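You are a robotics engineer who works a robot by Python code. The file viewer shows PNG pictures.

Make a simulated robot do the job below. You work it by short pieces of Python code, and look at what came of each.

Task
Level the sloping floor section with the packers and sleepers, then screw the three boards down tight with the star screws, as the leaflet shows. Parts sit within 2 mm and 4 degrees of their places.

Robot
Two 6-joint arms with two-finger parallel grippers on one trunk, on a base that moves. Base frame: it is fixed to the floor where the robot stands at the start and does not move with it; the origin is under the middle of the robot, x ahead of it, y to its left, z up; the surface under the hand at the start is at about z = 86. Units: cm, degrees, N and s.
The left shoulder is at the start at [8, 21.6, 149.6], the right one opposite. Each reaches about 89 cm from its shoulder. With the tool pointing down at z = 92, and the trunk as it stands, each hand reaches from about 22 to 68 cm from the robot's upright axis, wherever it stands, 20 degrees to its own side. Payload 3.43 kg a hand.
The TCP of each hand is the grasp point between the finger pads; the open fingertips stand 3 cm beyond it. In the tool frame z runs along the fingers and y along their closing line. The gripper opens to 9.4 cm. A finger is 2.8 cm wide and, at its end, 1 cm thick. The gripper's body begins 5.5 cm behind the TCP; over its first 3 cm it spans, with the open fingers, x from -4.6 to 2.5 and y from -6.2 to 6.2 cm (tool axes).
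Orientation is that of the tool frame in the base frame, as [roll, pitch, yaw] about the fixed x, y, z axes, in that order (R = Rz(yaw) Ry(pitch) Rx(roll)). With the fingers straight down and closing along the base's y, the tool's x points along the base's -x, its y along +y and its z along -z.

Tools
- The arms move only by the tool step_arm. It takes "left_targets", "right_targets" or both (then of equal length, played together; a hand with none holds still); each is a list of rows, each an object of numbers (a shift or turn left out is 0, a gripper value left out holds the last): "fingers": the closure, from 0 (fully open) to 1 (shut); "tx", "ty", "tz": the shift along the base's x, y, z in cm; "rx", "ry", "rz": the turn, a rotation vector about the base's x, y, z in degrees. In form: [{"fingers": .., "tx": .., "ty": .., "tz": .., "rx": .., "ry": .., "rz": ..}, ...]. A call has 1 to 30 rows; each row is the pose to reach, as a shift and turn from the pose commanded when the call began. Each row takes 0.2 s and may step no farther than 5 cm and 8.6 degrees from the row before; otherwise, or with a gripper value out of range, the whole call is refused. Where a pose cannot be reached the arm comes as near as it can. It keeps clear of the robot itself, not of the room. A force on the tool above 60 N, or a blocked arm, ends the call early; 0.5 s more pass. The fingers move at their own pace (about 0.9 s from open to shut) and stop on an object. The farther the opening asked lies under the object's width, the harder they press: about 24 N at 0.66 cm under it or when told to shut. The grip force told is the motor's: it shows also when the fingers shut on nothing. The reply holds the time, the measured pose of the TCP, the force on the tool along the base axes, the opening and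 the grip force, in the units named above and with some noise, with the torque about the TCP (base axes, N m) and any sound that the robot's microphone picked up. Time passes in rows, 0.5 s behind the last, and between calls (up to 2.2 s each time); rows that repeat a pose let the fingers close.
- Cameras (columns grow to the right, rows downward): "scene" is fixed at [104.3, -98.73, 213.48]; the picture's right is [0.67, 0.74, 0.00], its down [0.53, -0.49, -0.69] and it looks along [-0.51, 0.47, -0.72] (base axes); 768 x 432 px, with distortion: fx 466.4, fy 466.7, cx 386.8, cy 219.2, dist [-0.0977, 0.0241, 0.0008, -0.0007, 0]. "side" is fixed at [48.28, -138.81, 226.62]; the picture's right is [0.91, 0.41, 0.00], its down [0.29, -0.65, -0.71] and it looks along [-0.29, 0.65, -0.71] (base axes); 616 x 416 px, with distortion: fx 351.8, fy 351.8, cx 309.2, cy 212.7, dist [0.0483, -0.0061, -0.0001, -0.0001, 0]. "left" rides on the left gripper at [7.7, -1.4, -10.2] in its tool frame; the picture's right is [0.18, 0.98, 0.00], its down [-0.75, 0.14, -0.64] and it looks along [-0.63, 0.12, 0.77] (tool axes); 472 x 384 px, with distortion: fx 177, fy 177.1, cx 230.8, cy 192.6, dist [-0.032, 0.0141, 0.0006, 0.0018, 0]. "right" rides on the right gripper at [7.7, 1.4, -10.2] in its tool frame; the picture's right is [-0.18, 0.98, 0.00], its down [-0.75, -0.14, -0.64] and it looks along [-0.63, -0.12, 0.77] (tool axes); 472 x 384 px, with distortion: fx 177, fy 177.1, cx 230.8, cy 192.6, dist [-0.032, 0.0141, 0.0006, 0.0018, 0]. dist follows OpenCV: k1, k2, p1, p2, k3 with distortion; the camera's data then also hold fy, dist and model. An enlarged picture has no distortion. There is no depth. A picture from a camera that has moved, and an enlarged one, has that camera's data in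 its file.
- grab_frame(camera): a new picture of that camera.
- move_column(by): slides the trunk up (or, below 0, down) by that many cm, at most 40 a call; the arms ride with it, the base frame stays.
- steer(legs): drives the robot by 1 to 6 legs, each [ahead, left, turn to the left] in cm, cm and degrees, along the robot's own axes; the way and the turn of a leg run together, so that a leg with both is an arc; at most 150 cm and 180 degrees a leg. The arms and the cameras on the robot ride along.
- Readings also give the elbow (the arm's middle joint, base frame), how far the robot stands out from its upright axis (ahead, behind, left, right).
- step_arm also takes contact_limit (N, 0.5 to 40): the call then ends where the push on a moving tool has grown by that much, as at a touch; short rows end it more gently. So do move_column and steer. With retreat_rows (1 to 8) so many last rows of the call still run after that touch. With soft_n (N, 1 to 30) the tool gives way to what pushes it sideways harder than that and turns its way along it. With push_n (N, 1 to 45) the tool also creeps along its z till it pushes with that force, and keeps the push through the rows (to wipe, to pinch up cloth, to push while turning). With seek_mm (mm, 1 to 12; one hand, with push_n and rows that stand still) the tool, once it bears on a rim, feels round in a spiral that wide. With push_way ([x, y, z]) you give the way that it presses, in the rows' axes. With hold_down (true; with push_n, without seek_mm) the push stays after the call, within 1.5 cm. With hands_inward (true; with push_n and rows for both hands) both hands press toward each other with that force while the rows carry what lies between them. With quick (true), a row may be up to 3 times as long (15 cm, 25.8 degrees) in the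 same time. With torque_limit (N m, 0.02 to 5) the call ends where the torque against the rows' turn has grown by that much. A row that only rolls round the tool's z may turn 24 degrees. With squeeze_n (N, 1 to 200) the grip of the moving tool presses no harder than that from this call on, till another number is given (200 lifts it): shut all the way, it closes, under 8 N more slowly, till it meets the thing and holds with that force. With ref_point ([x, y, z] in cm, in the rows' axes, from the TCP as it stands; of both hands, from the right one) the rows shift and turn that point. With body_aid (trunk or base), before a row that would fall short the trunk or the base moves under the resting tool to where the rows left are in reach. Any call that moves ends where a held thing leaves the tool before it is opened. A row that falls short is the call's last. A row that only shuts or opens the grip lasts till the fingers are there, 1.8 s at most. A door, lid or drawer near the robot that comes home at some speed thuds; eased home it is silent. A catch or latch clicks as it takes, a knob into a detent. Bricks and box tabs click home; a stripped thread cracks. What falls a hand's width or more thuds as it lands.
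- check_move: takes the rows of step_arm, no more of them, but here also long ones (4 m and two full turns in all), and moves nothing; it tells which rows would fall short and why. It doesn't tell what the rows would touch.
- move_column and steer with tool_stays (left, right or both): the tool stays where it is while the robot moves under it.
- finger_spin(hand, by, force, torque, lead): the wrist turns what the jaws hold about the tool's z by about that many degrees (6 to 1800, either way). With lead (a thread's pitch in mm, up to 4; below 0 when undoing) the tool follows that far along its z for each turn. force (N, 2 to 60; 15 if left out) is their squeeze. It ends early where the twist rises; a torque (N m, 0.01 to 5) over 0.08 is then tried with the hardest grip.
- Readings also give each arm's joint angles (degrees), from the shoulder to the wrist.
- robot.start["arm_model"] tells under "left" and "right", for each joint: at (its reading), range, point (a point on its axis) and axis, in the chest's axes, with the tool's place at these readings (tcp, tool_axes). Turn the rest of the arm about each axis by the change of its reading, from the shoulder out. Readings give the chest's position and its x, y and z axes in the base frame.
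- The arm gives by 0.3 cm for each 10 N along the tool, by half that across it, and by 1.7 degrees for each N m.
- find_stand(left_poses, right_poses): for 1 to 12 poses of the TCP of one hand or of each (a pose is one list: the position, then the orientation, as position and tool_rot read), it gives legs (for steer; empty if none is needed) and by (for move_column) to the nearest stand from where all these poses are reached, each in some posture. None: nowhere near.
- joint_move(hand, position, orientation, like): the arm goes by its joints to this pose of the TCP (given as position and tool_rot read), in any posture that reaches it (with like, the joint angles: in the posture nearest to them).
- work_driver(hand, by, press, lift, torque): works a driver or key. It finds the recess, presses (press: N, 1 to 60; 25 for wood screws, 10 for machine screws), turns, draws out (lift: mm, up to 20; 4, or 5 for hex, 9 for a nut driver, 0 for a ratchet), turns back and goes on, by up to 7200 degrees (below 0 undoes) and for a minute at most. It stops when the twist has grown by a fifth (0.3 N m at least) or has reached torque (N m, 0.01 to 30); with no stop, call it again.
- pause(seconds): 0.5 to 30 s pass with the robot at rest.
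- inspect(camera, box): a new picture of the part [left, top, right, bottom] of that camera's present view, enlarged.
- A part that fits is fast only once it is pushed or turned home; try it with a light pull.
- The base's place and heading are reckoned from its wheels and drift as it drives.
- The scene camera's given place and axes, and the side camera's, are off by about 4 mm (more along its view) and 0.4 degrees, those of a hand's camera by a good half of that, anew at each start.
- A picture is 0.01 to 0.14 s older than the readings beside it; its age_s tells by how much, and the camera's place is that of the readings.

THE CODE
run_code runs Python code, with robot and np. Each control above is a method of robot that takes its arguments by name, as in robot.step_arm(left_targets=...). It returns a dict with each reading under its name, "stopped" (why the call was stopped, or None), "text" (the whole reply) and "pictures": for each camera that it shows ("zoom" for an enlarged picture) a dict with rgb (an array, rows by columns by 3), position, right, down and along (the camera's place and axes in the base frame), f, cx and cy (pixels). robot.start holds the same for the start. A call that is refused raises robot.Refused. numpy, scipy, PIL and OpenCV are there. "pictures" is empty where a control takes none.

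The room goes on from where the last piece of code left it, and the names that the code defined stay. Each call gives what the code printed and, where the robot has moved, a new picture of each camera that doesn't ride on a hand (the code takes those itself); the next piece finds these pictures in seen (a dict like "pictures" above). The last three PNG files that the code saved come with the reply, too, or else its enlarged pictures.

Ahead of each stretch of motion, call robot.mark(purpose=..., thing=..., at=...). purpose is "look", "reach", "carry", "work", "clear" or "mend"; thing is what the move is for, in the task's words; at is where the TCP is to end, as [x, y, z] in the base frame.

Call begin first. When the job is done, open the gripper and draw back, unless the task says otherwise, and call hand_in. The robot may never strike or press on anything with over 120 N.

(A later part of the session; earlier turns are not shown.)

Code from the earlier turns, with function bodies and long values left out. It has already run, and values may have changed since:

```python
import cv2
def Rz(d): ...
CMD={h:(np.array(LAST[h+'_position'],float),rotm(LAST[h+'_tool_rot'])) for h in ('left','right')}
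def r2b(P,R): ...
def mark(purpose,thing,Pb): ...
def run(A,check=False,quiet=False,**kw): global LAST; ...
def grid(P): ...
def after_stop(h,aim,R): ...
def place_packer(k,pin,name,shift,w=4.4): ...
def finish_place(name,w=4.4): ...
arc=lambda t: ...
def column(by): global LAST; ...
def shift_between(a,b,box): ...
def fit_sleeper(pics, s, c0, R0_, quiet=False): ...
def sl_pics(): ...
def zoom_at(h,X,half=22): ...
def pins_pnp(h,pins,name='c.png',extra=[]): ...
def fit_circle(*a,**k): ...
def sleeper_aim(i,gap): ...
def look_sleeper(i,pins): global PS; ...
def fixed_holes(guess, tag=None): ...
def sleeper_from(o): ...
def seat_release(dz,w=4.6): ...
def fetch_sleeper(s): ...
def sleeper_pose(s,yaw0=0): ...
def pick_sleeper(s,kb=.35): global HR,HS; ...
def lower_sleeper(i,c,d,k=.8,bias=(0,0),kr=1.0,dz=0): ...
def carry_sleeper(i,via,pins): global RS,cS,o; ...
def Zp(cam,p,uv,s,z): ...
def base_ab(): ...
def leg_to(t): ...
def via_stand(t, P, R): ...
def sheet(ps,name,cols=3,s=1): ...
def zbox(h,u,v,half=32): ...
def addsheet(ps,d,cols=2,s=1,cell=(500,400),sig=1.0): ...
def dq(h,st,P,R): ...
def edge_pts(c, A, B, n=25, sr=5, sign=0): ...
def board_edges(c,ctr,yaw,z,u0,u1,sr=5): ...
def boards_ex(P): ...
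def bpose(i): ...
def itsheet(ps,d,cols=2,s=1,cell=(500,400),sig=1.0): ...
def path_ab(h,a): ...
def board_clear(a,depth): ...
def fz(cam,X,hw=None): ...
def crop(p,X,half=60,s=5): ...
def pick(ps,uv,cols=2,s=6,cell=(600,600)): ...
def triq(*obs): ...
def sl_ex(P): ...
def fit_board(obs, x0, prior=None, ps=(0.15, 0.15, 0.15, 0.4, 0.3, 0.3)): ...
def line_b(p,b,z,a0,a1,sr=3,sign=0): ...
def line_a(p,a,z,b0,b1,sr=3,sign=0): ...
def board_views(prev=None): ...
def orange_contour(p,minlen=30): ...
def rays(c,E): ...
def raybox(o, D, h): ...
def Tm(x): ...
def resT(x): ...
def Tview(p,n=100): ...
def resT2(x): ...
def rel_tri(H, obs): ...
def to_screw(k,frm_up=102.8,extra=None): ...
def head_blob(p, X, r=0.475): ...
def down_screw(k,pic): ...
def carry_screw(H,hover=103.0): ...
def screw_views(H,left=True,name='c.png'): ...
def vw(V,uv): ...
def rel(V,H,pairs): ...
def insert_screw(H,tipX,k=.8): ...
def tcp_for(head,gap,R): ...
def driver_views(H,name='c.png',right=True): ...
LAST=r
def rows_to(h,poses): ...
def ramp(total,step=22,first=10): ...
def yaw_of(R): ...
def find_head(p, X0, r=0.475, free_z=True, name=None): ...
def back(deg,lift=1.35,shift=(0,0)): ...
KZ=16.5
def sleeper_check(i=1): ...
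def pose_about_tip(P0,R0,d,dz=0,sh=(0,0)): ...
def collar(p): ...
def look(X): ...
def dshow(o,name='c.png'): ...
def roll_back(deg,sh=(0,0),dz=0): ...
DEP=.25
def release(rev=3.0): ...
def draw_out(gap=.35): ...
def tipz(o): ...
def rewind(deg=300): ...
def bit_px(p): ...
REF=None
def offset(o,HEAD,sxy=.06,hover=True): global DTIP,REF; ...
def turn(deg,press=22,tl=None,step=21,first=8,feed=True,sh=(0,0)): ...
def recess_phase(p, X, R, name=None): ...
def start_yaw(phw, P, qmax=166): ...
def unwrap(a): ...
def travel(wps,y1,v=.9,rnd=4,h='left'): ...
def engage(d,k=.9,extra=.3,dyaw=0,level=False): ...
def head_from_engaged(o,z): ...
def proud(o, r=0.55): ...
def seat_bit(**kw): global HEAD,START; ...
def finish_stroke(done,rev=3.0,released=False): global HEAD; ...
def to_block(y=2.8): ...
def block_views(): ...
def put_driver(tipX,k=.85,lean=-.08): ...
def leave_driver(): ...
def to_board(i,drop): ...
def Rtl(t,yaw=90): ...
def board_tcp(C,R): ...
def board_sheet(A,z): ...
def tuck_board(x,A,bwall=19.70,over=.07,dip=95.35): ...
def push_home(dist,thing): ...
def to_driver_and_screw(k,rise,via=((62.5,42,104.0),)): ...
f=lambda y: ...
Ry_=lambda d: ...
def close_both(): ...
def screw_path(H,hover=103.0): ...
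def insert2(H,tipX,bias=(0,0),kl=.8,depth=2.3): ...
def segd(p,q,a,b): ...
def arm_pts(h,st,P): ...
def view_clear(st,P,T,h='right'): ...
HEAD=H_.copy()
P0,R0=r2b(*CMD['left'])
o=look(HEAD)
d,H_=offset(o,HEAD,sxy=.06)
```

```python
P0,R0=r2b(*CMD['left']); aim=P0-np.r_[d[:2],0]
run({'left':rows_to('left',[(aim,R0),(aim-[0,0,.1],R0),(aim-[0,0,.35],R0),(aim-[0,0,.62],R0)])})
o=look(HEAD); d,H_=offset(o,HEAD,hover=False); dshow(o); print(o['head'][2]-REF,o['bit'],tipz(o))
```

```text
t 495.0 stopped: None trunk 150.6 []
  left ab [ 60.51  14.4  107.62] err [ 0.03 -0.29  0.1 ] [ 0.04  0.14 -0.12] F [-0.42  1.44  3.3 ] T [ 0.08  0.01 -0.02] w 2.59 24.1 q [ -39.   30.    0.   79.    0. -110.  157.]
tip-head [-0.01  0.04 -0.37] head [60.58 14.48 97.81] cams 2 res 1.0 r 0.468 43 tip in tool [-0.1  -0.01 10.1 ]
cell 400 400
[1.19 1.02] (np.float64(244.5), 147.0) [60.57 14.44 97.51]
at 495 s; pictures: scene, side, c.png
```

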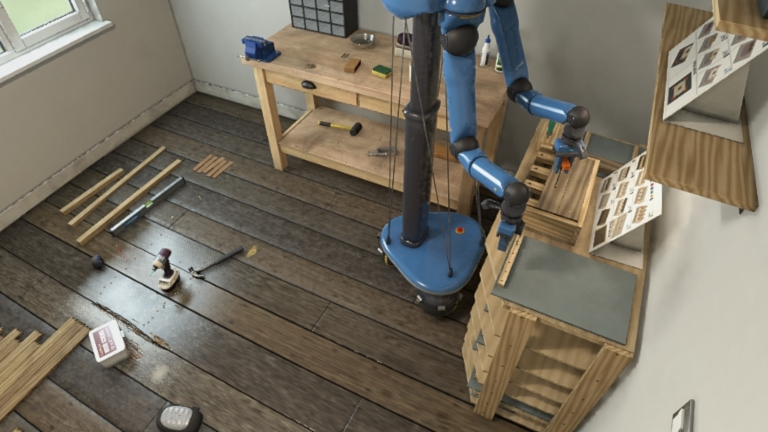

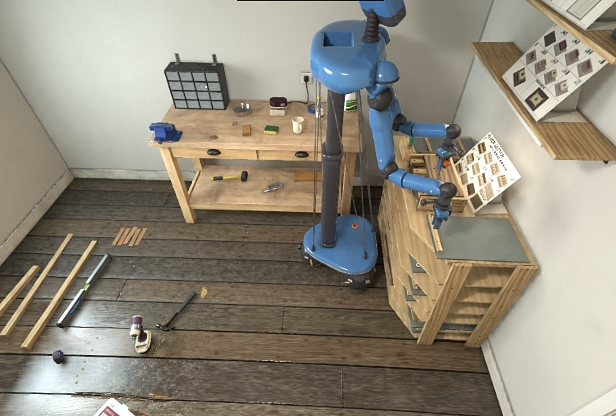

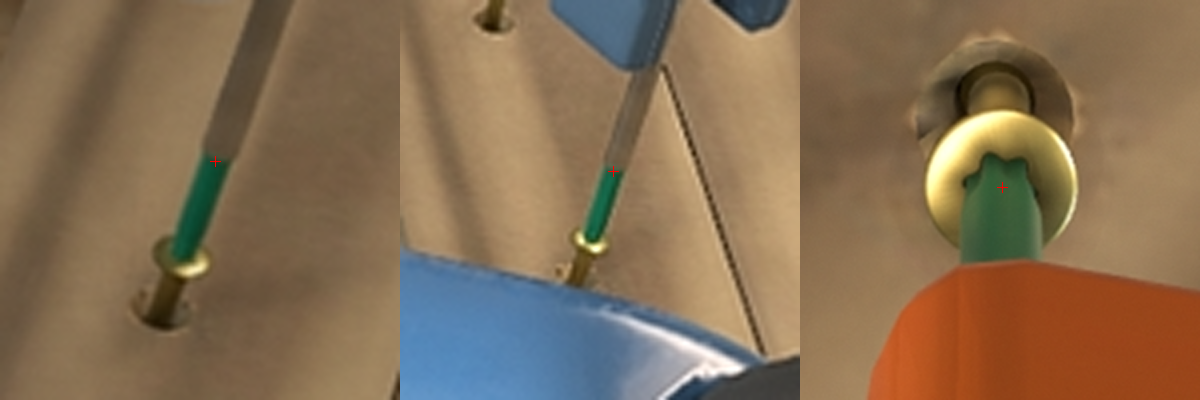

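```python
HEAD=head_from_engaged(o,97.80); print(HEAD); START=r2b(*CMD['left'])
done=turn(320,24,.6,sh=(-.04,.07)); TOT=done
finish_stroke(done)
```

```text
[60.56 14.38 97.8 ]
t 499.0 stopped: None trunk 150.58 []
  left ab [ 60.55  14.42 107.12] err [ 0.02 -0.38  1.07] [-0.28 -0.43  0.28] F [-0.35  1.63 25.  ] T [0.18 0.08 0.2 ] w 2.6 24.0 q [ -39.   30.    0.   79.    0. -108. -162.]
turned 319.8 twist 0.2 push 25.0
t 499.9 stopped: None trunk 150.52 []
  left ab [ 60.51  14.54 107.34] err [-0.03 -0.27 -0.14] [-0.44 -0.06 -0.12] F [ 2.01 -2.89 -0.7 ] T [-0.28 -0.12  0.01] w 2.59 23.8 q [ -39.   30.    0.   80.    0. -109. -160.]
code145:4: RuntimeWarning: Mean of empty slice.
  u=np.mean([np.nonzero(m[v])[0].mean() for v in range(top+30,top+50)])
numpy/_core/_methods.py:144: RuntimeWarning: invalid value encountered in scalar divide
  ret = ret.dtype.type(ret / rcount)
head z seen 97.5 reckoned 97.54
side load [ 1.23 -2.89] shift [ 0.07 -0.17] untwist 0
t 500.8 stopped: None trunk 150.59 []
  left ab [ 60.56  14.55 108.08] err [-0.04 -0.08  0.  ] [ 0.13  0.06 -0.12] F [ 0.54  0.01 -0.8 ] T [-0.01 -0.01 -0.03] w 2.59 24.0 q [ -39.   30.    0.   80.    0. -110. -160.]
Traceback (most recent call last):
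  File "code200", line 3, in <module>
    finish_stroke(done)
    ~~~~~~~~~~~~~^^^^^^
  File "code157", line 14, in finish_stroke
    sh,dd=draw_out(); o=look(HEAD); d,H_=offset(o,HEAD); dshow(o)
                                         ~~~~~~^^^^^^^^
  File "code145", line 18, in offset
    s=least_squares(res,np.r_[HEAD+[0,0,.2],HEAD],loss='soft_l1',f_scale=2); d=s.x[:3]-s.x[3:]
ValueError: Residuals are not finite in the initial point.
at 501 s; pictures: scene, side, 1190_zoom.png, 1191_zoom.png, 1192_zoom.png
```

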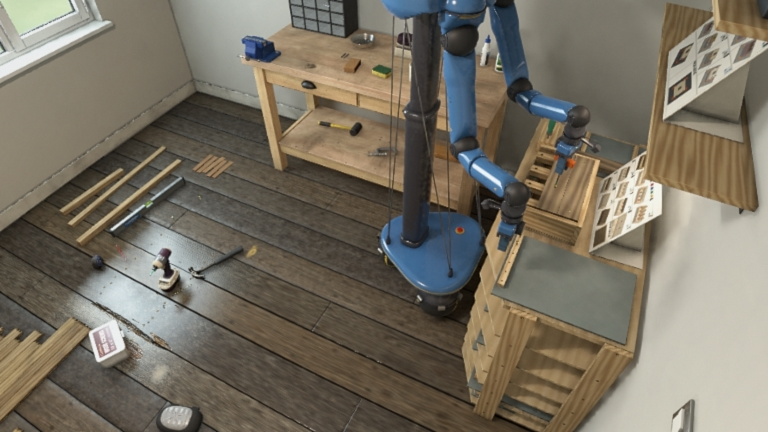

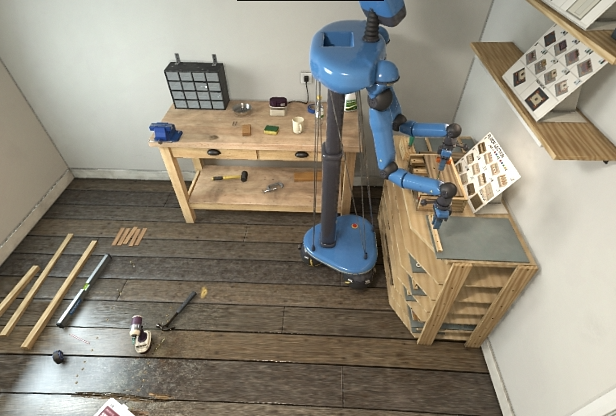

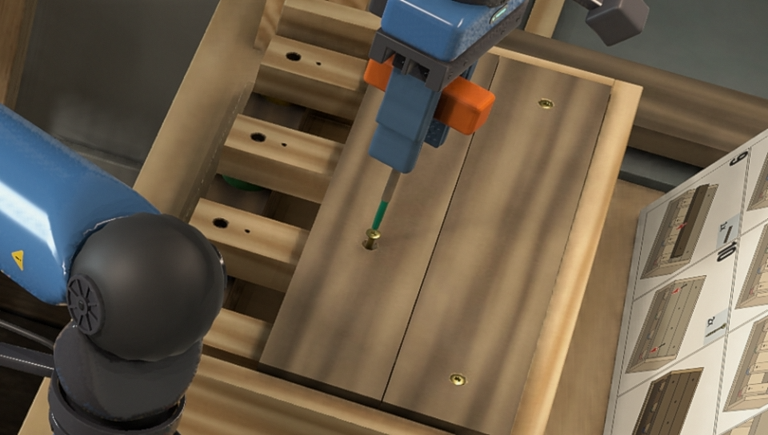

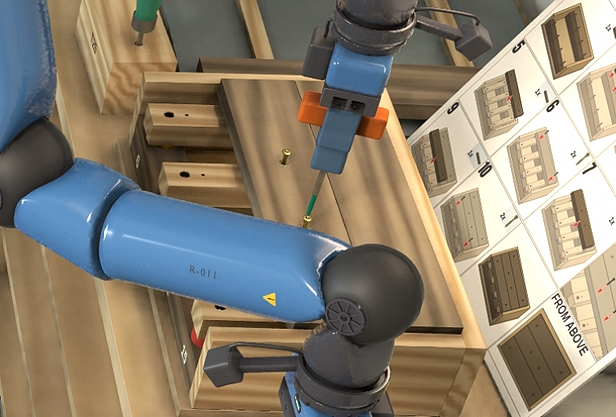

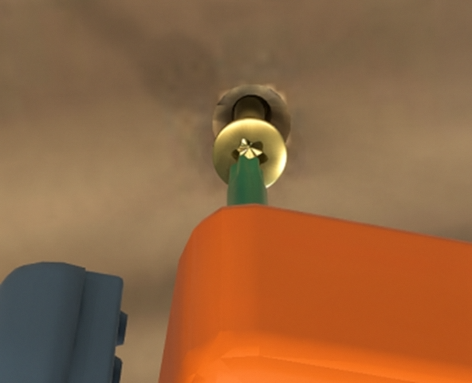

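```python
def bit_px(p):
    f=p['rgb'].astype(np.float32); g=cv2.GaussianBlur((f[...,1]-f[...,0])/(f[...,1]+f[...,0]+5),(0,0),.7); m=(g>.07).astype(np.uint8)
    m[:, :190]=0; m[:,310:]=0; n,lab,st,ce=cv2.connectedComponentsWithStats(m); j=1+st[1:,4].argmax(); m=lab==j; top=st[j,1]; hh=st[j,3]
    v1=min(top+50,top+hh-6); v0=max(v1-20,top+8)
    u=np.mean([np.nonzero(m[v])[0].mean() for v in range(v0,v1)])
    return u,float(top)
o=look(HEAD); d,H_=offset(o,HEAD); dshow(o); print(o['head'][2]-REF,o['bit'],tipz(o),HEAD, r2b(*CMD['left'])[0])
```

```text
tip-head [-0.05  0.04  0.32] head [60.56 14.51 97.54] cams 2 res 0.8 r 0.471 44 tip in tool [-0.28  0.05 10.1 ]
cell 400 400
[  2.52 -21.81] (np.float64(246.3), 155.0) [60.52 14.57 97.85] [60.53 14.51 97.54] [ 60.61  14.63 108.08]
at 501 s; pictures: c.png
```

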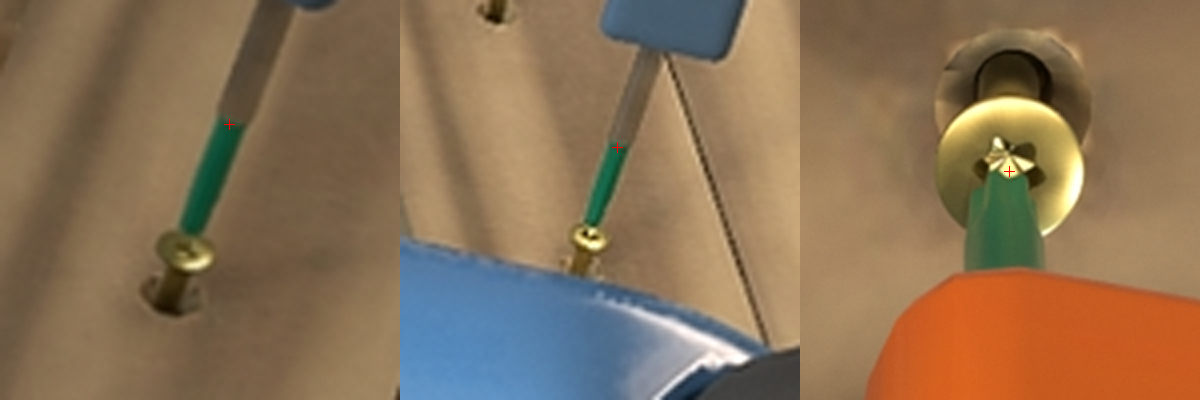

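```python
print(recess_phase(o['hand'],o['head'][0],o['R'],name='a.png'))
DTIP=np.array([-.25,.03,10.1]); HEAD=H_.copy()
roll_back(300,sh=(.03,-.03))
o=look(HEAD); d,H_=offset(o,HEAD); dshow(o); print(o['head'][2]-REF,o['bit'],tipz(o)); print(recess_phase(o['hand'],o['head'][0],o['R'],name='b.png'))
```

```text
(np.float64(28.6), np.float64(-30.0), np.float32(1.37))
t 504.2 stopped: None trunk 150.59 []
  left ab [ 60.55  14.17 107.94] err [ 0.08 -0.24 -0.14] [0.06 0.22 0.18] F [ 0.22 -0.83 -1.4 ] T [0.03 0.02 0.  ] w 2.59 24.1 q [ -39.   30.    0.   79.    0. -110.  141.]
tip-head [-0.03 -0.21  0.26] head [60.53 14.49 97.54] cams 2 res 0.7 r 0.466 41 tip in tool [-0.28  0.04 10.1 ]
cell 400 400
[-8.48 -1.65] (np.float64(245.95), 155.0) [60.5  14.25 97.83]
(np.float64(-20.2), np.float64(-28.0), np.float32(1.31))
at 504 s; pictures: scene, side, a.png, c.png, b.png
```

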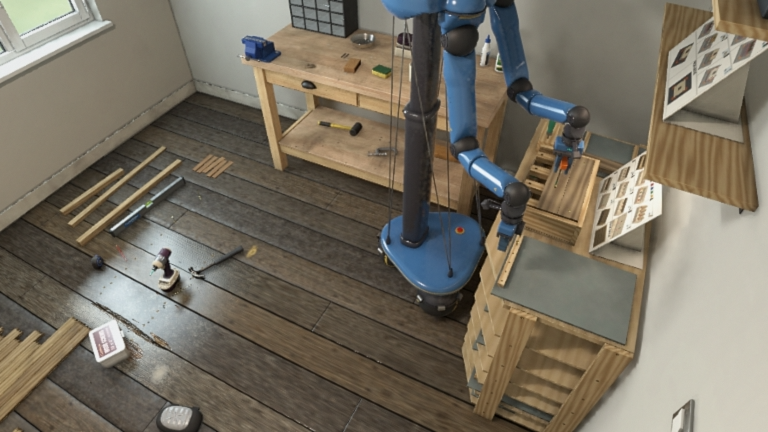

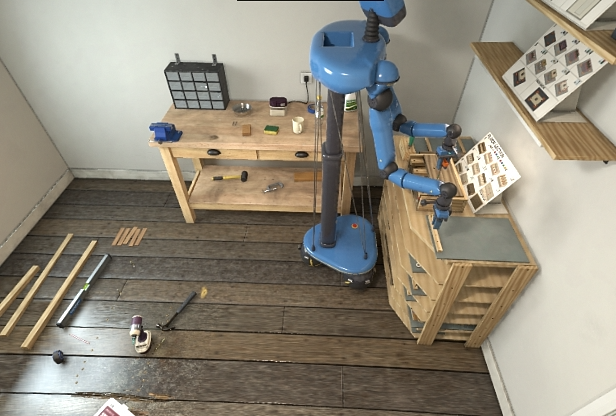

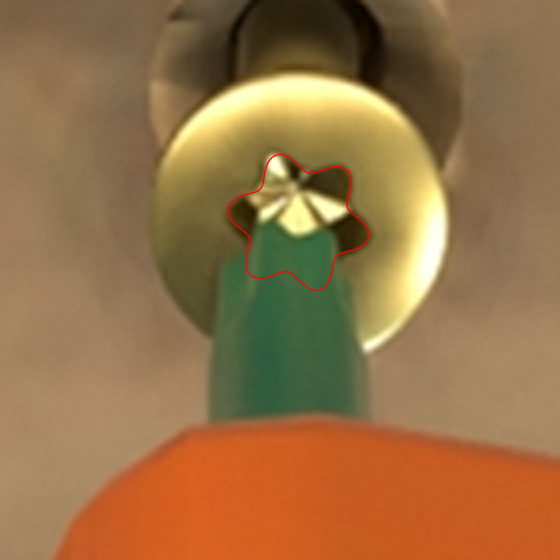

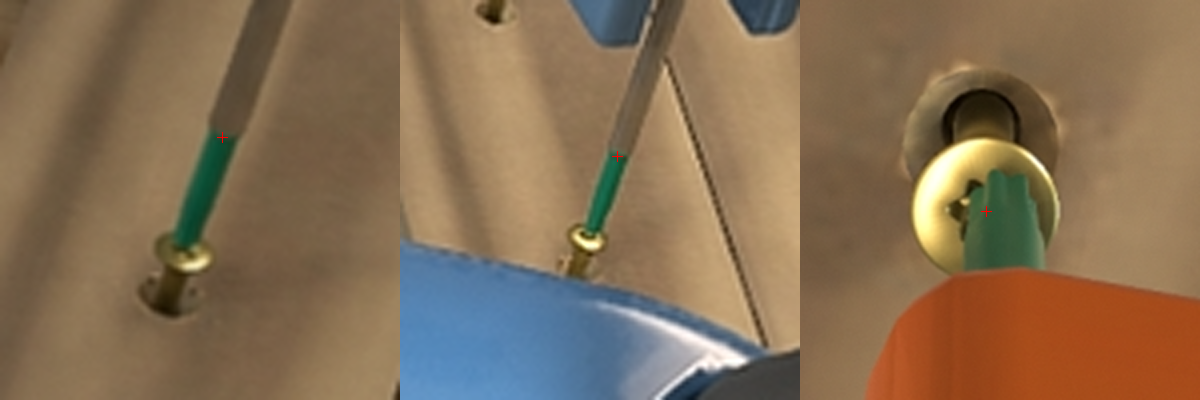

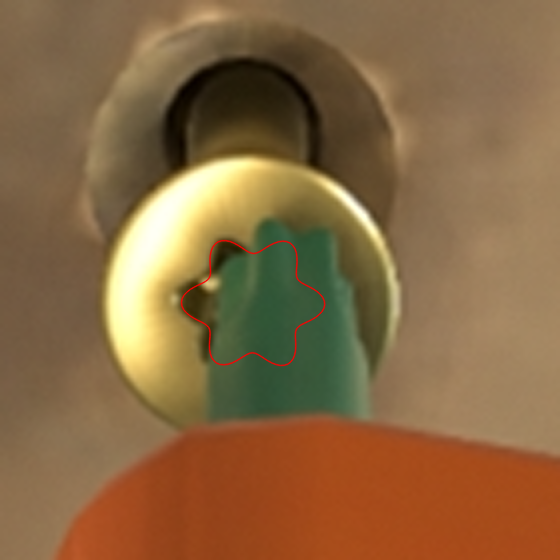

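```python
def engage2(d,k=1.0,extra=.3,dyaw=0):
    P0,R0=r2b(*CMD['left']); g=d[2]; tip=P0+R0@DTIP-np.r_[k*d[:2],0]; R1=Rz(dyaw)@R0; aim=tip-R1@DTIP
    ps=[(aim-[0,0,max(g-.25,0)*.5],R1),(aim-[0,0,max(g-.15,0)],R1),(aim-[0,0,g+DEP*.7],R1),(aim-[0,0,g+DEP+extra],R1)]
    return run({'left':rows_to('left',ps)})
def check_in():
    global START
    o=look(HEAD); d,H_=offset(o,HEAD,hover=False); dshow(o); e=o['head'][2]-REF; print('px',e)
    if not(d[2]<-.14 and np.abs(e).max()<6): raise RuntimeError('bit not in')
    START=r2b(*CMD['left'])
engage2(d); check_in()
done=turn(303,15,.62); TOT+=done; finish_stroke(done); print(TOT)
```

```text
t 505.1 stopped: None trunk 150.6 []
  left ab [ 60.64  14.49 107.42] err [ 0.14 -0.14  0.16] [0.04 0.31 0.08] F [-0.48 -0.99  3.6 ] T [-0.08  0.05  0.01] w 2.59 24.5 q [ -39.   30.    0.   79.    0. -109.  140.]
tip-head [-0.01  0.05 -0.26] head [60.54 14.49 97.54] cams 2 res 0.9 r 0.466 44 tip in tool [-0.28  0.04 10.1 ]
cell 400 400
px [ 1.11 -3.52]
t 509.1 stopped: None trunk 150.41 []
  left ab [ 60.62  14.6  107.1 ] err [-0.05 -0.2   0.74] [-0.47  0.18  0.58] F [-1.77  0.13 14.9 ] T [0.01 0.19 0.2 ] w 2.59 24.1 q [ -38.   30.    0.   78.    0. -108. -162.]
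turned 302.7 twist 0.2 push 14.9
t 510.0 stopped: None trunk 150.58 []
  left ab [ 60.78  14.56 107.05] err [ 0.11 -0.25 -0.13] [-0.41  0.35  0.08] F [-0.42 -1.98 -0.3 ] T [-0.18  0.04  0.01] w 2.59 24.3 q [ -38.   30.    0.   79.    0. -109. -160.]
head z seen 97.29 reckoned 97.3
side load [-0.46 -1.81] shift [-0.03 -0.11] untwist 0
t 510.9 stopped: None trunk 150.59 []
  left ab [ 60.57  14.63 107.75] err [-0.07 -0.07 -0.05] [-0.16  0.16  0.08] F [ 0.21 -0.29 -0.8 ] T [ 0.    0.01 -0.02] w 2.59 24.1 q [ -39.   30.    0.   80.    0. -110. -160.]
tip-head [-0.06  0.01  0.43] head [60.58 14.53 97.3 ] cams 2 res 0.8 r 0.469 44 tip in tool [-0.3   0.05 10.1 ]
cell 400 400
622.5
at 511 s; pictures: scene, side, c.png
```

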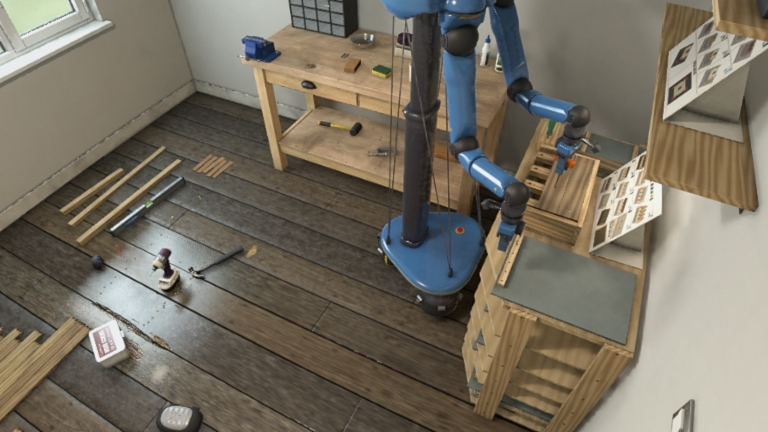

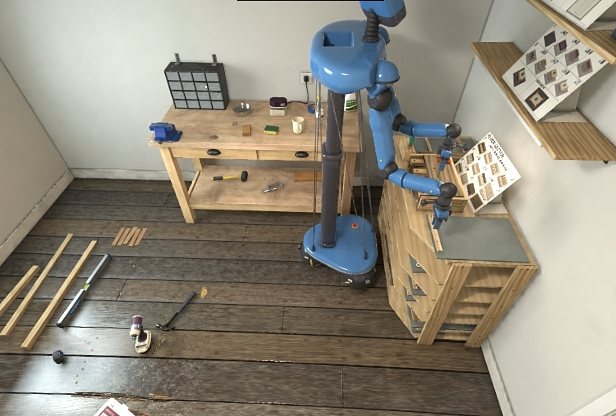

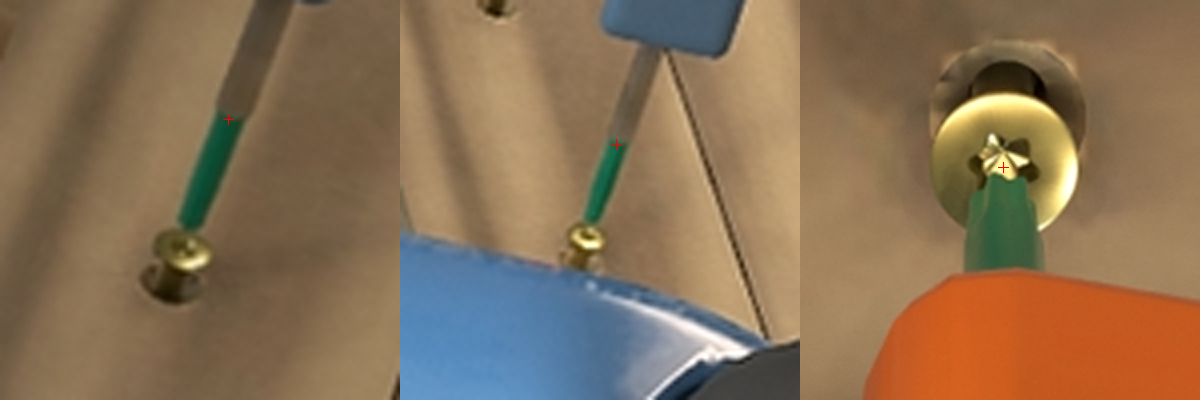

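```python
def seat2(dyaw=0):
    o=look(HEAD); d,H_=offset(o,HEAD)
    if not(np.abs(d[:2]).max()<.4 and .1<d[2]<1.2): dshow(o); raise RuntimeError('aim looks wrong')
    engage2(d,k=.95,dyaw=dyaw); check_in()
def stroke(tl=.66,press=15):
    global TOT
    rewind(300); seat2(); done=turn(303,press,tl); TOT+=done
    if LAST['stopped']: raise RuntimeError('torque stop')
    finish_stroke(done); print('total',TOT)
for i in range(3): stroke(.62+.04*i)
```

```text
t 514.4 stopped: None trunk 150.59 []
  left ab [ 60.55  14.47 107.73] err [ 0.05 -0.16 -0.07] [-0.04  0.2  -0.12] F [-0.89 -0.09 -1.2 ] T [ 0.01 -0.01  0.  ] w 2.59 24.3 q [ -39.   30.    0.   79.    0. -110.  140.]
tip-head [-0.08  0.04  0.29] head [60.55 14.5  97.3 ] cams 2 res 0.5 r 0.467 43 tip in tool [-0.31  0.05 10.1 ]
t 515.5 stopped: None trunk 150.52 []
  left ab [ 60.51  14.39 106.94] err [-0.07 -0.2  -0.02] [ 0.2   0.04 -0.02] F [0.32 1.7  3.7 ] T [ 0.15 -0.06 -0.01] w 2.59 24.1 q [ -39.   30.    0.   78.   -0. -108.  140.]
tip-head [-0.01  0.07 -0.37] head [60.55 14.51 97.3 ] cams 2 res 0.8 r 0.465 42 tip in tool [-0.31  0.05 10.1 ]
cell 400 400
px [ 1.16 -1.41]
t 519.5 stopped: None trunk 150.53 []
  left ab [ 60.74  14.47 106.83] err [-0.01 -0.29  0.77] [-0.43  0.28  0.58] F [-1.01  0.17 16.9 ] T [-0.01  0.18  0.28] w 2.6 24.1 q [ -38.   30.    0.   78.    1. -108. -162.]
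turned 302.7 twist 0.28 push 16.9
t 520.3 stopped: None trunk 150.57 []
  left ab [ 60.72  14.6  107.01] err [-0.03 -0.18  0.01] [-0.31  0.32 -0.22] F [-1.07 -0.56 -1.4 ] T [-0.12  0.12 -0.01] w 2.6 23.9 q [ -38.   30.    0.   78.    0. -108. -160.]
head z seen 97.16 reckoned 97.06
side load [-1.22 -1.19] shift [-0.07 -0.07] untwist 0
t 521.2 stopped: None trunk 150.41 []
  left ab [ 60.73  14.54 107.5 ] err [ 0.06 -0.16 -0.1 ] [-0.28  0.1  -0.22] F [-0.19 -0.78  0.  ] T [-0.01  0.    0.  ] w 2.59 24.1 q [ -39.   30.    0.   79.    0. -109. -160.]
tip-head [-0.05  0.05  0.27] head [60.63 14.6  97.06] cams 2 res 0.9 r 0.472 43 tip in tool [-0.33  0.03 10.1 ]
cell 400 400
total 925.2
t 524.6 stopped: None trunk 150.41 []
  left ab [ 60.58  14.39 107.47] err [-0.   -0.19 -0.13] [ 0.18  0.14 -0.12] F [ 0.64  0.29 -0.2 ] T [-0.01  0.01  0.01] w 2.59 23.8 q [ -39.   30.    0.   79.    0. -109.  140.]
tip-head [0.08 0.16 0.28] head [60.58 14.57 97.05] cams 2 res 1.5 r 0.467 45 tip in tool [-0.33  0.03 10.1 ]
t 525.6 stopped: None trunk 150.42 []
  left ab [ 60.51  14.32 106.89] err [ 0.   -0.11  0.12] [ 0.28  0.16 -0.12] F [-0.09  0.89  3.9 ] T [0.07 0.04 0.03] w 2.59 23.6 q [ -39.   30.    0.   78.   -0. -108.  140.]
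tip-head [-0.02  0.08 -0.43] head [60.58 14.56 97.05] cams 2 res 1.6 r 0.467 43 tip in tool [-0.33  0.03 10.1 ]
cell 400 400
px [ 1.09 -0.78]
t 530.0 stopped: None trunk 150.63 []
  left ab [ 60.69  14.46 106.46] err [ 0.02 -0.15  0.57] [0.15 0.37 0.78] F [-2.01  2.04 14.9 ] T [0.15 0.18 0.32] w 2.6 24.0 q [ -39.   30.    0.   77.    0. -108. -162.]
turned 302.4 twist 0.32 push 14.9
t 530.7 stopped: None trunk 150.52 []
  left ab [ 60.73  14.48 106.49] err [ 0.05 -0.15 -0.22] [0.22 0.35 0.08] F [-0.75 -0.57 -1.  ] T [-0.04  0.05  0.01] w 2.6 24.5 q [ -39.   30.    0.   78.    0. -108. -160.]
head z seen 96.79 reckoned 96.82
side load [-0.47 -0.37] shift [-0.03 -0.02] untwist 0
t 531.6 stopped: None trunk 150.57 []
  left ab [ 60.59  14.42 107.21] err [-0.06 -0.18 -0.1 ] [ 0.03  0.09 -0.12] F [ 1.16 -0.33  0.2 ] T [ 0.02 -0.02 -0.02] w 2.6 23.5 q [ -39.   30.    0.   79.    0. -109. -160.]
tip-head [-0.04  0.04  0.39] head [60.6  14.5  96.82] cams 2 res 0.7 r 0.47 45 tip in tool [-0.37 -0.02 10.1 ]
cell 400 400
total 1227.6
t 535.0 stopped: None trunk 150.57 []
  left ab [ 60.56  14.26 107.16] err [ 0.05 -0.18 -0.15] [ 0.22  0.45 -0.12] F [-0.68  0.47 -0.4 ] T [ 0.01 -0.01  0.01] w 2.6 24.0 q [ -39.   30.    0.   78.    0. -109.  141.]
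tip-head [-0.06  0.05  0.3 ] head [60.56 14.49 96.82] cams 2 res 0.8 r 0.467 45 tip in tool [-0.37 -0.   10.1 ]
t 536.1 stopped: None trunk 150.58 []
  left ab [ 60.47  14.25 106.48] err [-0.09 -0.14  0.02] [ 0.29  0.06 -0.12] F [-0.49  1.25  4.  ] T [ 0.14 -0.03  0.02] w 2.59 23.8 q [ -39.   30.    0.   77.   -0. -108.  140.]
tip-head [-0.    0.06 -0.35] head [60.57 14.48 96.82] cams 2 res 0.7 r 0.467 44 tip in tool [-0.37 -0.   10.1 ]
cell 400 400
px [ 1.52 -0.95]
t 540.4 stopped: None trunk 150.51 []
  left ab [ 60.78  14.44 106.23] err [ 0.05 -0.13  0.64] [0.2  0.24 1.08] F [-1.28  2.83 15.1 ] T [0.26 0.21 0.36] w 2.58 24.1 q [ -39.   30.    0.   76.    0. -107. -162.]
turned 302.1 twist 0.36 push 15.1
t 541.1 stopped: None trunk 150.45 []
  left ab [ 60.65  14.39 106.23] err [-0.08 -0.19 -0.19] [ 0.19  0.57 -0.12] F [-2.   -0.21 -0.3 ] T [ 0.03  0.18 -0.02] w 2.58 24.3 q [ -39.   30.    0.   77.    0. -108. -160.]
head z seen 96.55 reckoned 96.58
side load [-1.88  0.27] shift [-0.11  0.02] untwist 0
t 542.1 stopped: None trunk 150.52 []
  left ab [ 60.59  14.35 106.98] err [-0.03 -0.25 -0.05] [-0.03  0.22 -0.22] F [-0.62 -0.51 -0.8 ] T [-0.03  0.   -0.02] w 2.58 23.6 q [ -39.   30.    0.   78.    0. -108. -160.]
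tip-head [-0.12  0.02  0.4 ] head [60.59 14.47 96.58] cams 2 res 0.8 r 0.47 46 tip in tool [-0.4  -0.03 10.1 ]
cell 400 400
total 1529.6999999999998
at 542 s; pictures: scene, side, c.png
```

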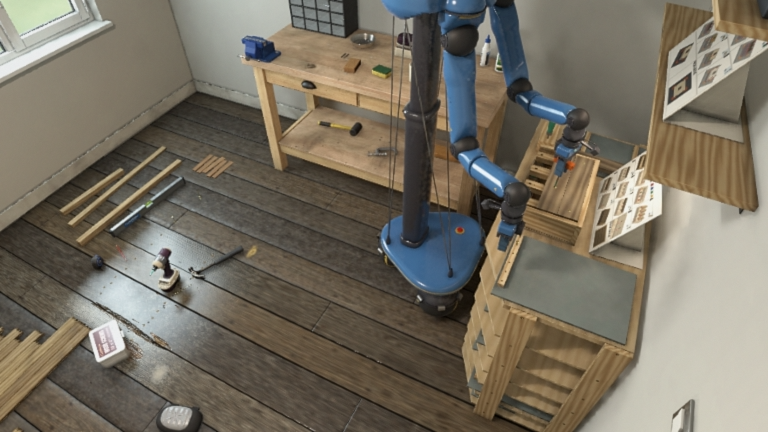

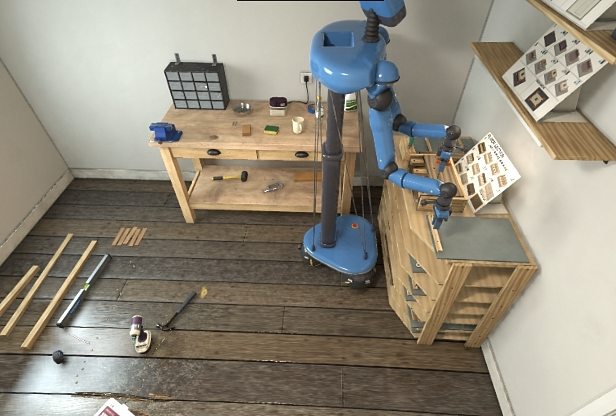

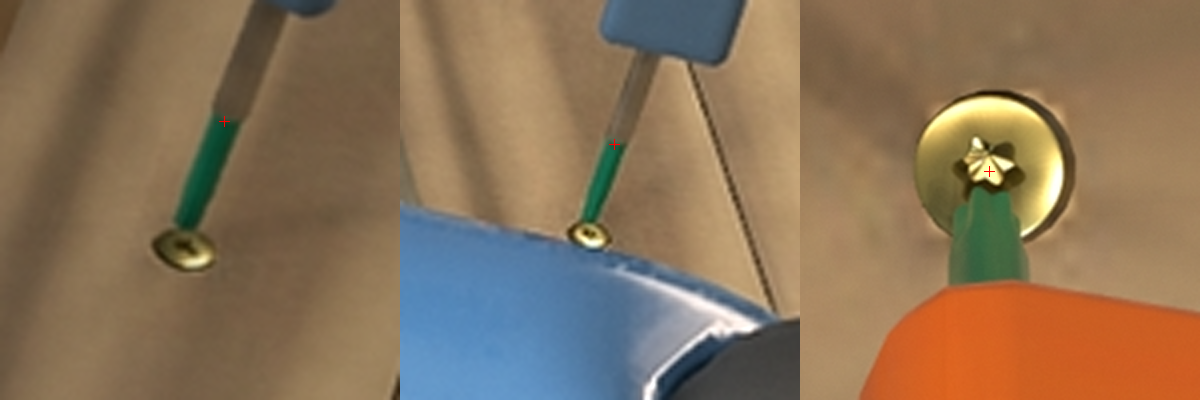

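```python
DTIP=np.array([-.28,0,10.0])
rewind(240); seat2()
done=turn(232,18,.75,step=8,first=5); TOT+=done; print(TOT, LAST['text'][-400:])
```

```text
t 544.8 stopped: None trunk 150.58 []
  left ab [ 60.41  14.2  106.91] err [ 0.11 -0.28 -0.12] [-0.   -0.   -0.02] F [-0.61 -0.2   0.  ] T [-0.01  0.    0.  ] w 2.58 23.4 q [ -39.   30.    0.   79.    0. -108.   81.]
tip-head [ 0.15 -0.1   0.35] head [60.5  14.45 96.57] cams 2 res 1.6 r 0.458 43 tip in tool [-0.37 -0.03 10.  ]
t 546.1 stopped: None trunk 150.5 []
  left ab [ 60.2   14.25 106.54] err [ 0.05 -0.33  0.4 ] [ 0.42 -0.03 -0.12] F [-0.9  1.3 11.2] T [0.11 0.11 0.02] w 2.57 24.0 q [ -39.   30.    0.   78.   -0. -108.   81.]
tip-head [-0.08 -0.1   0.02] head [60.49 14.47 96.57] cams 2 res 1.8 r 0.469 45 tip in tool [-0.37 -0.03 10.  ]
cell 400 400
px [-0.07  1.2 ]
Traceback (most recent call last):
  File "code205", line 2, in <module>
    rewind(240); seat2()
                 ~~~~~^^
  File "code204", line 4, in seat2
    engage2(d,k=.95,dyaw=dyaw); check_in()
                                ~~~~~~~~^^
  File "code203", line 8, in check_in
    if not(d[2]<-.14 and np.abs(e).max()<6): raise RuntimeError('bit not in')
                                             ^^^^^^^^^^^^^^^^^^^^^^^^^^^^^^^^
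RuntimeError: bit not in
at 546 s; pictures: scene, side, c.png
```

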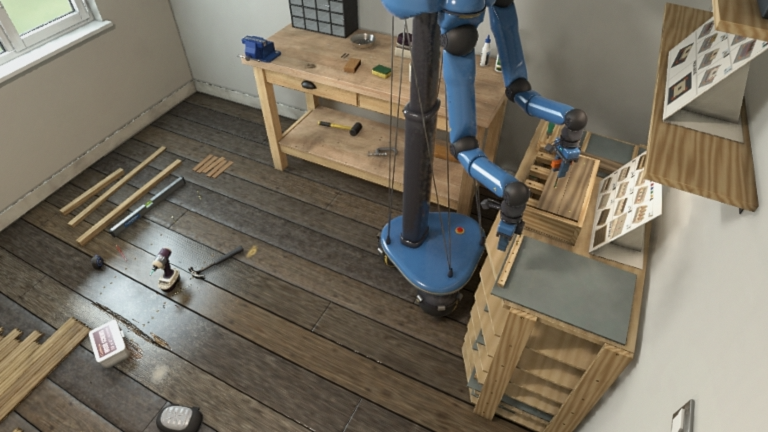

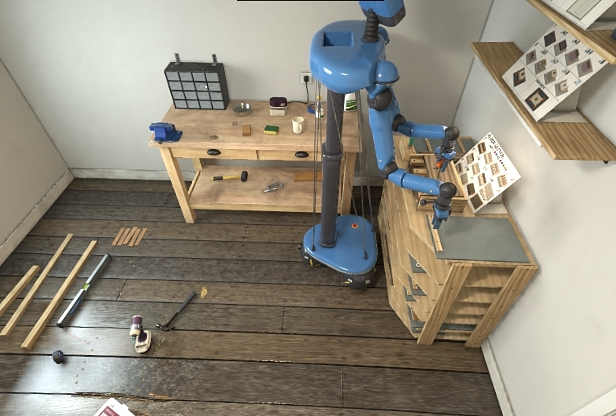

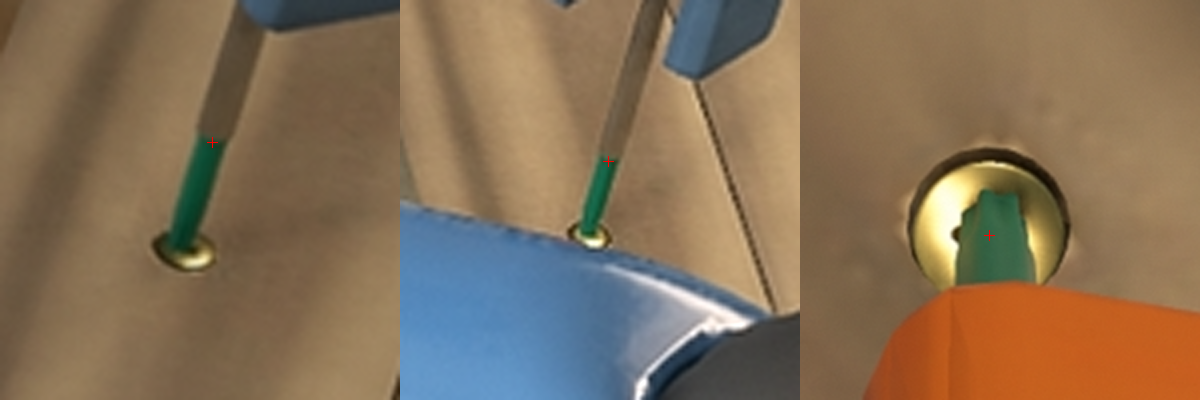

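```python
mark('mend','star screw',r2b(*CMD['left'])[0]+[0,0,.9])
P0,R0=r2b(*CMD['left'])
run({'left':rows_to('left',[(P0+[.02,.02,.6],R0),(P0+[.08,.06,.9],R0)])})
o=look(HEAD); d,H_=offset(o,HEAD); dshow(o); print(o['head'][2]-REF,o['bit'],tipz(o)); find_head(o['hand'],HEAD,name='a.png')
```

```text
t 546.9 stopped: None trunk 150.5 []
  left ab [ 60.29  14.33 106.85] err [ 0.05 -0.3  -0.19] [ 0.42 -0.03 -0.12] F [-0.4   0.36 -0.6 ] T [-0.    0.02 -0.02] w 2.57 24.0 q [ -39.   30.    0.   79.   -0. -109.   81.]
tip-head [0.   0.11 0.24] head [60.53 14.46 96.57] cams 2 res 1.1 r 0.469 42 tip in tool [-0.36  0.02 10.  ]
cell 400 400
[ -5.2  -22.24] (np.float64(242.45), 164.0) [60.53 14.57 96.8 ]
at 547 s; pictures: scene, side, c.png, a.png
```

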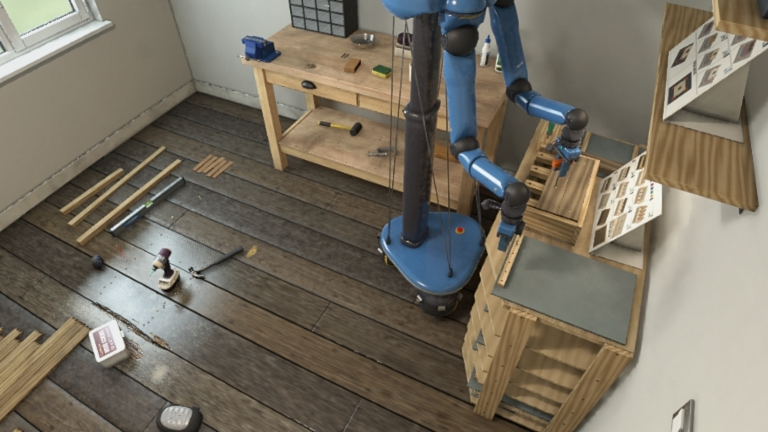

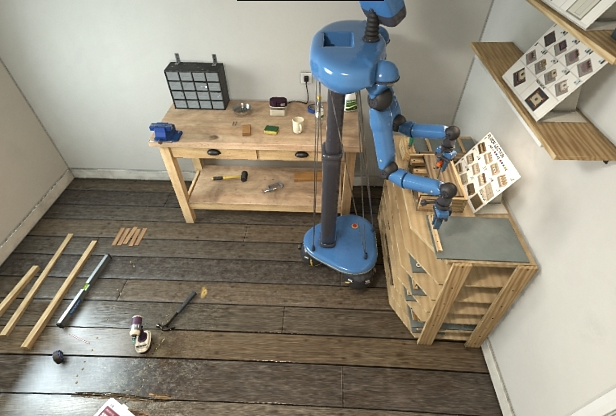

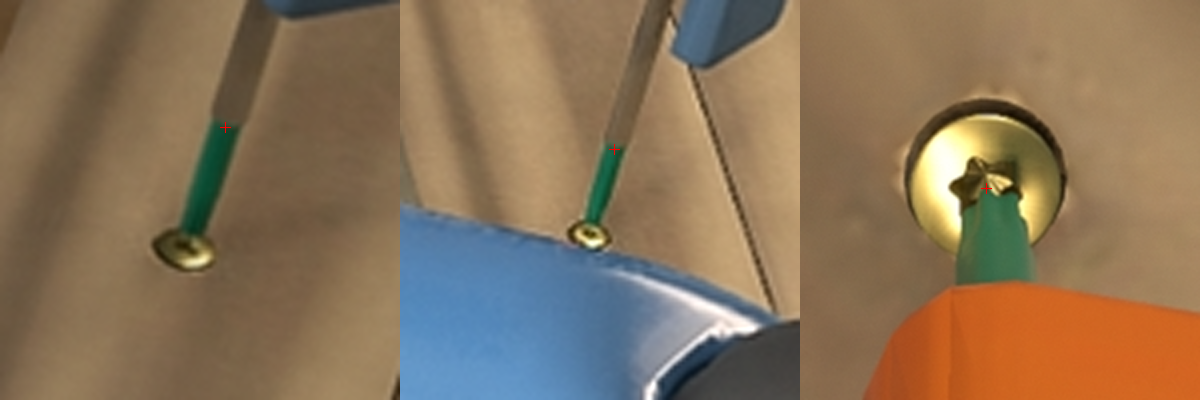

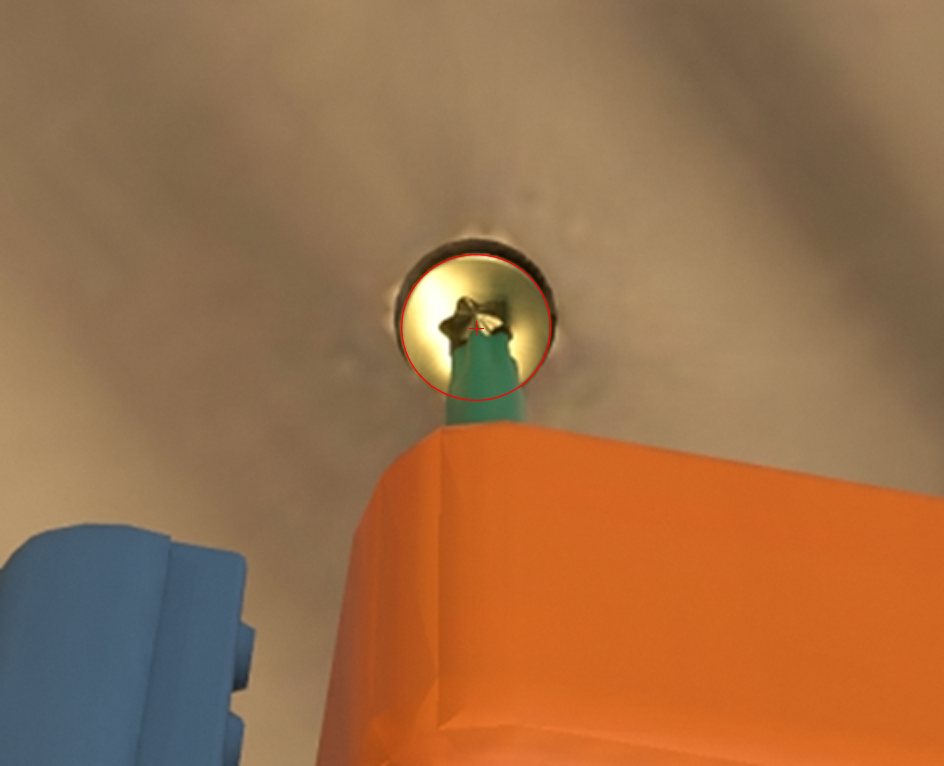

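```python
mark('work','star screw',r2b(*CMD['left'])[0]-[0,0,.8])
engage2(d,k=.8); check_in()
done=turn(232,18,.75,step=8,first=5); TOT+=done; print(TOT, LAST['text'][-300:])
```

```text
t 548.0 stopped: None trunk 150.52 []
  left ab [ 60.19  14.29 106.54] err [-0.05 -0.26  0.29] [ 0.34 -0.24 -0.12] F [-0.36  0.46  8.1 ] T [ 0.13 -0.03  0.03] w 2.57 23.6 q [ -39.   30.    0.   78.   -0. -108.   81.]
tip-head [-0.13  0.05 -0.01] head [60.54 14.46 96.57] cams 2 res 1.1 r 0.474 37 tip in tool [-0.36  0.02 10.  ]
cell 400 400
px [-10.87  -4.54]
Traceback (most recent call last):
  File "code207", line 2, in <module>
    engage2(d,k=.8); check_in()
                     ~~~~~~~~^^
  File "code203", line 8, in check_in
    if not(d[2]<-.14 and np.abs(e).max()<6): raise RuntimeError('bit not in')
                                             ^^^^^^^^^^^^^^^^^^^^^^^^^^^^^^^^
RuntimeError: bit not in
at 548 s; pictures: scene, side, c.png
```

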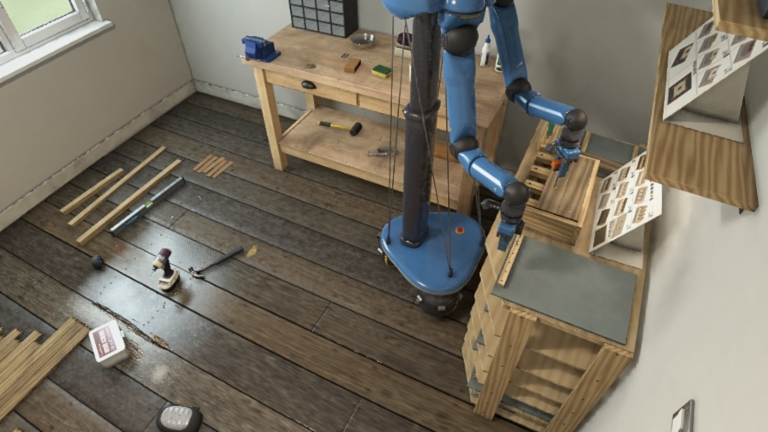

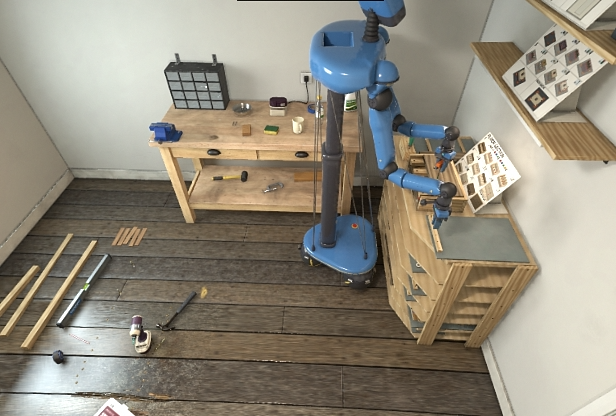

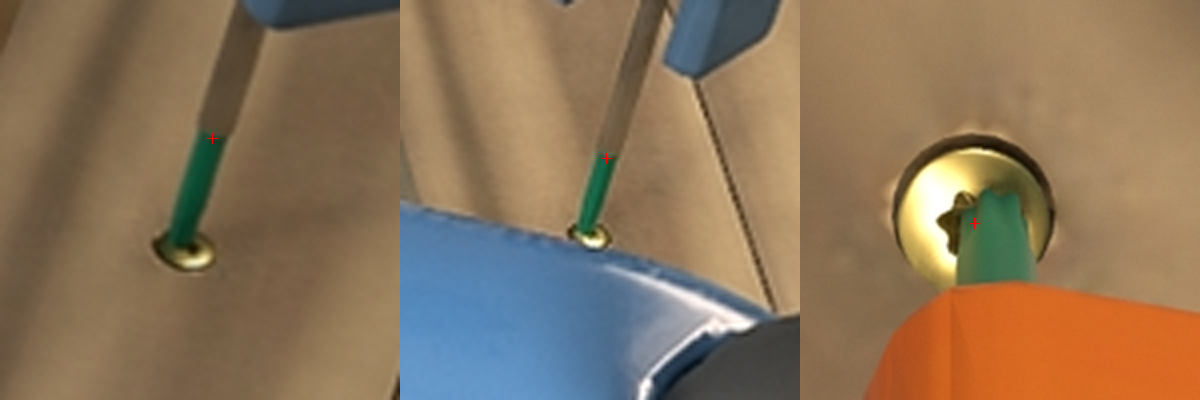

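```python
def slide_in(d,k=1.25,light=3.0):
    P0,R0=r2b(*CMD['left']); up=(LAST['left_ft_force'][2]+.6-light)/KZ; s=-k*np.r_[d[:2],0]
    run({'left':rows_to('left',[(P0+[0,0,up],R0),(P0+[0,0,up]+s*.6,R0),(P0+[0,0,up-.05]+s,R0),(P0+[0,0,up-.3]+s*.9,R0)])})
mark('mend','star screw',r2b(*CMD['left'])[0])
slide_in(d if False else np.array([-.13,.05,0])); check_in()
```

```text
t 549.1 stopped: None trunk 150.53 []
  left ab [ 60.39  14.22 106.22] err [ 0.01 -0.27 -0.07] [ 0.51  0.18 -0.12] F [-1.59  0.6   0.  ] T [0.05 0.09 0.02] w 2.57 24.1 q [ -39.   30.    0.   77.   -0. -108.   81.]
tip-head [ 0.02  0.02 -0.29] head [60.52 14.46 96.57] cams 2 res 1.3 r 0.469 45 tip in tool [-0.36  0.02 10.  ]
cell 400 400
px [ 0.13 -0.89]
at 549 s; pictures: scene, side, c.png
```

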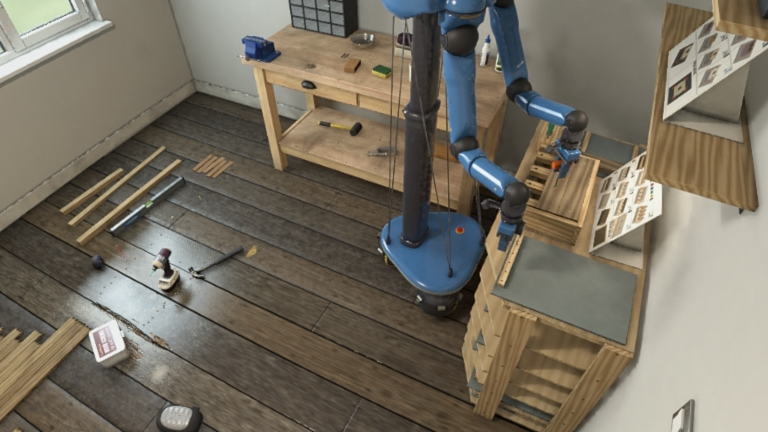

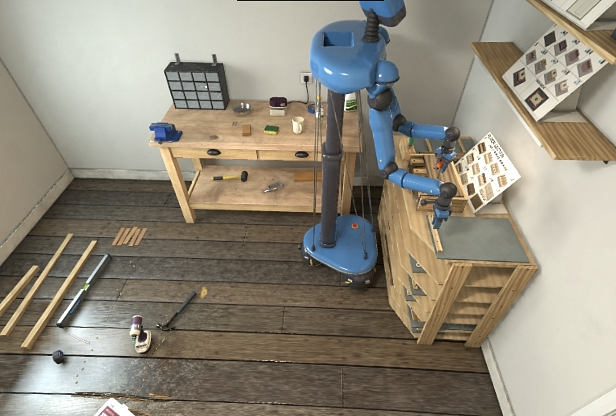

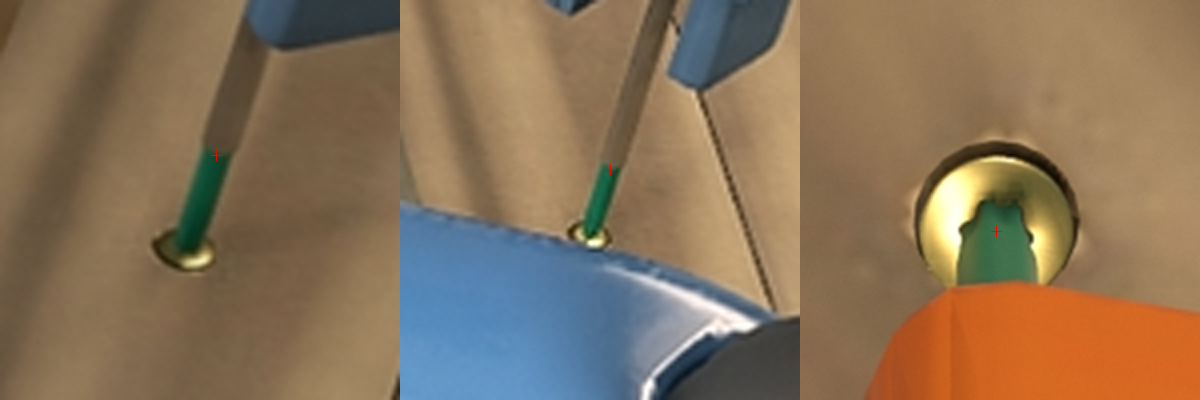

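```python
mark('work','star screw',r2b(*CMD['left'])[0]-[0,0,.4])
done=turn(232,18,.75,step=8,first=5); TOT+=done; print(TOT, LAST['stopped'], LAST['text'][-200:])
```

```text
Traceback (most recent call last):
  File "code209", line 2, in <module>
    done=turn(232,18,.75,step=8,first=5); TOT+=done; print(TOT, LAST['stopped'], LAST['text'][-200:])
  File "code150", line 7, in turn
    r=run({'left':rows_to('left',poses)},**({'torque_limit':tl} if tl else {}))
  File "code34", line 23, in run
    r=robot.step_arm(**args,**kw); LAST=r; LOG.append(r)
Refused: the rows must be a list of 1 to 30 entries
at 549 s; pictures: none, as the robot has not moved
```

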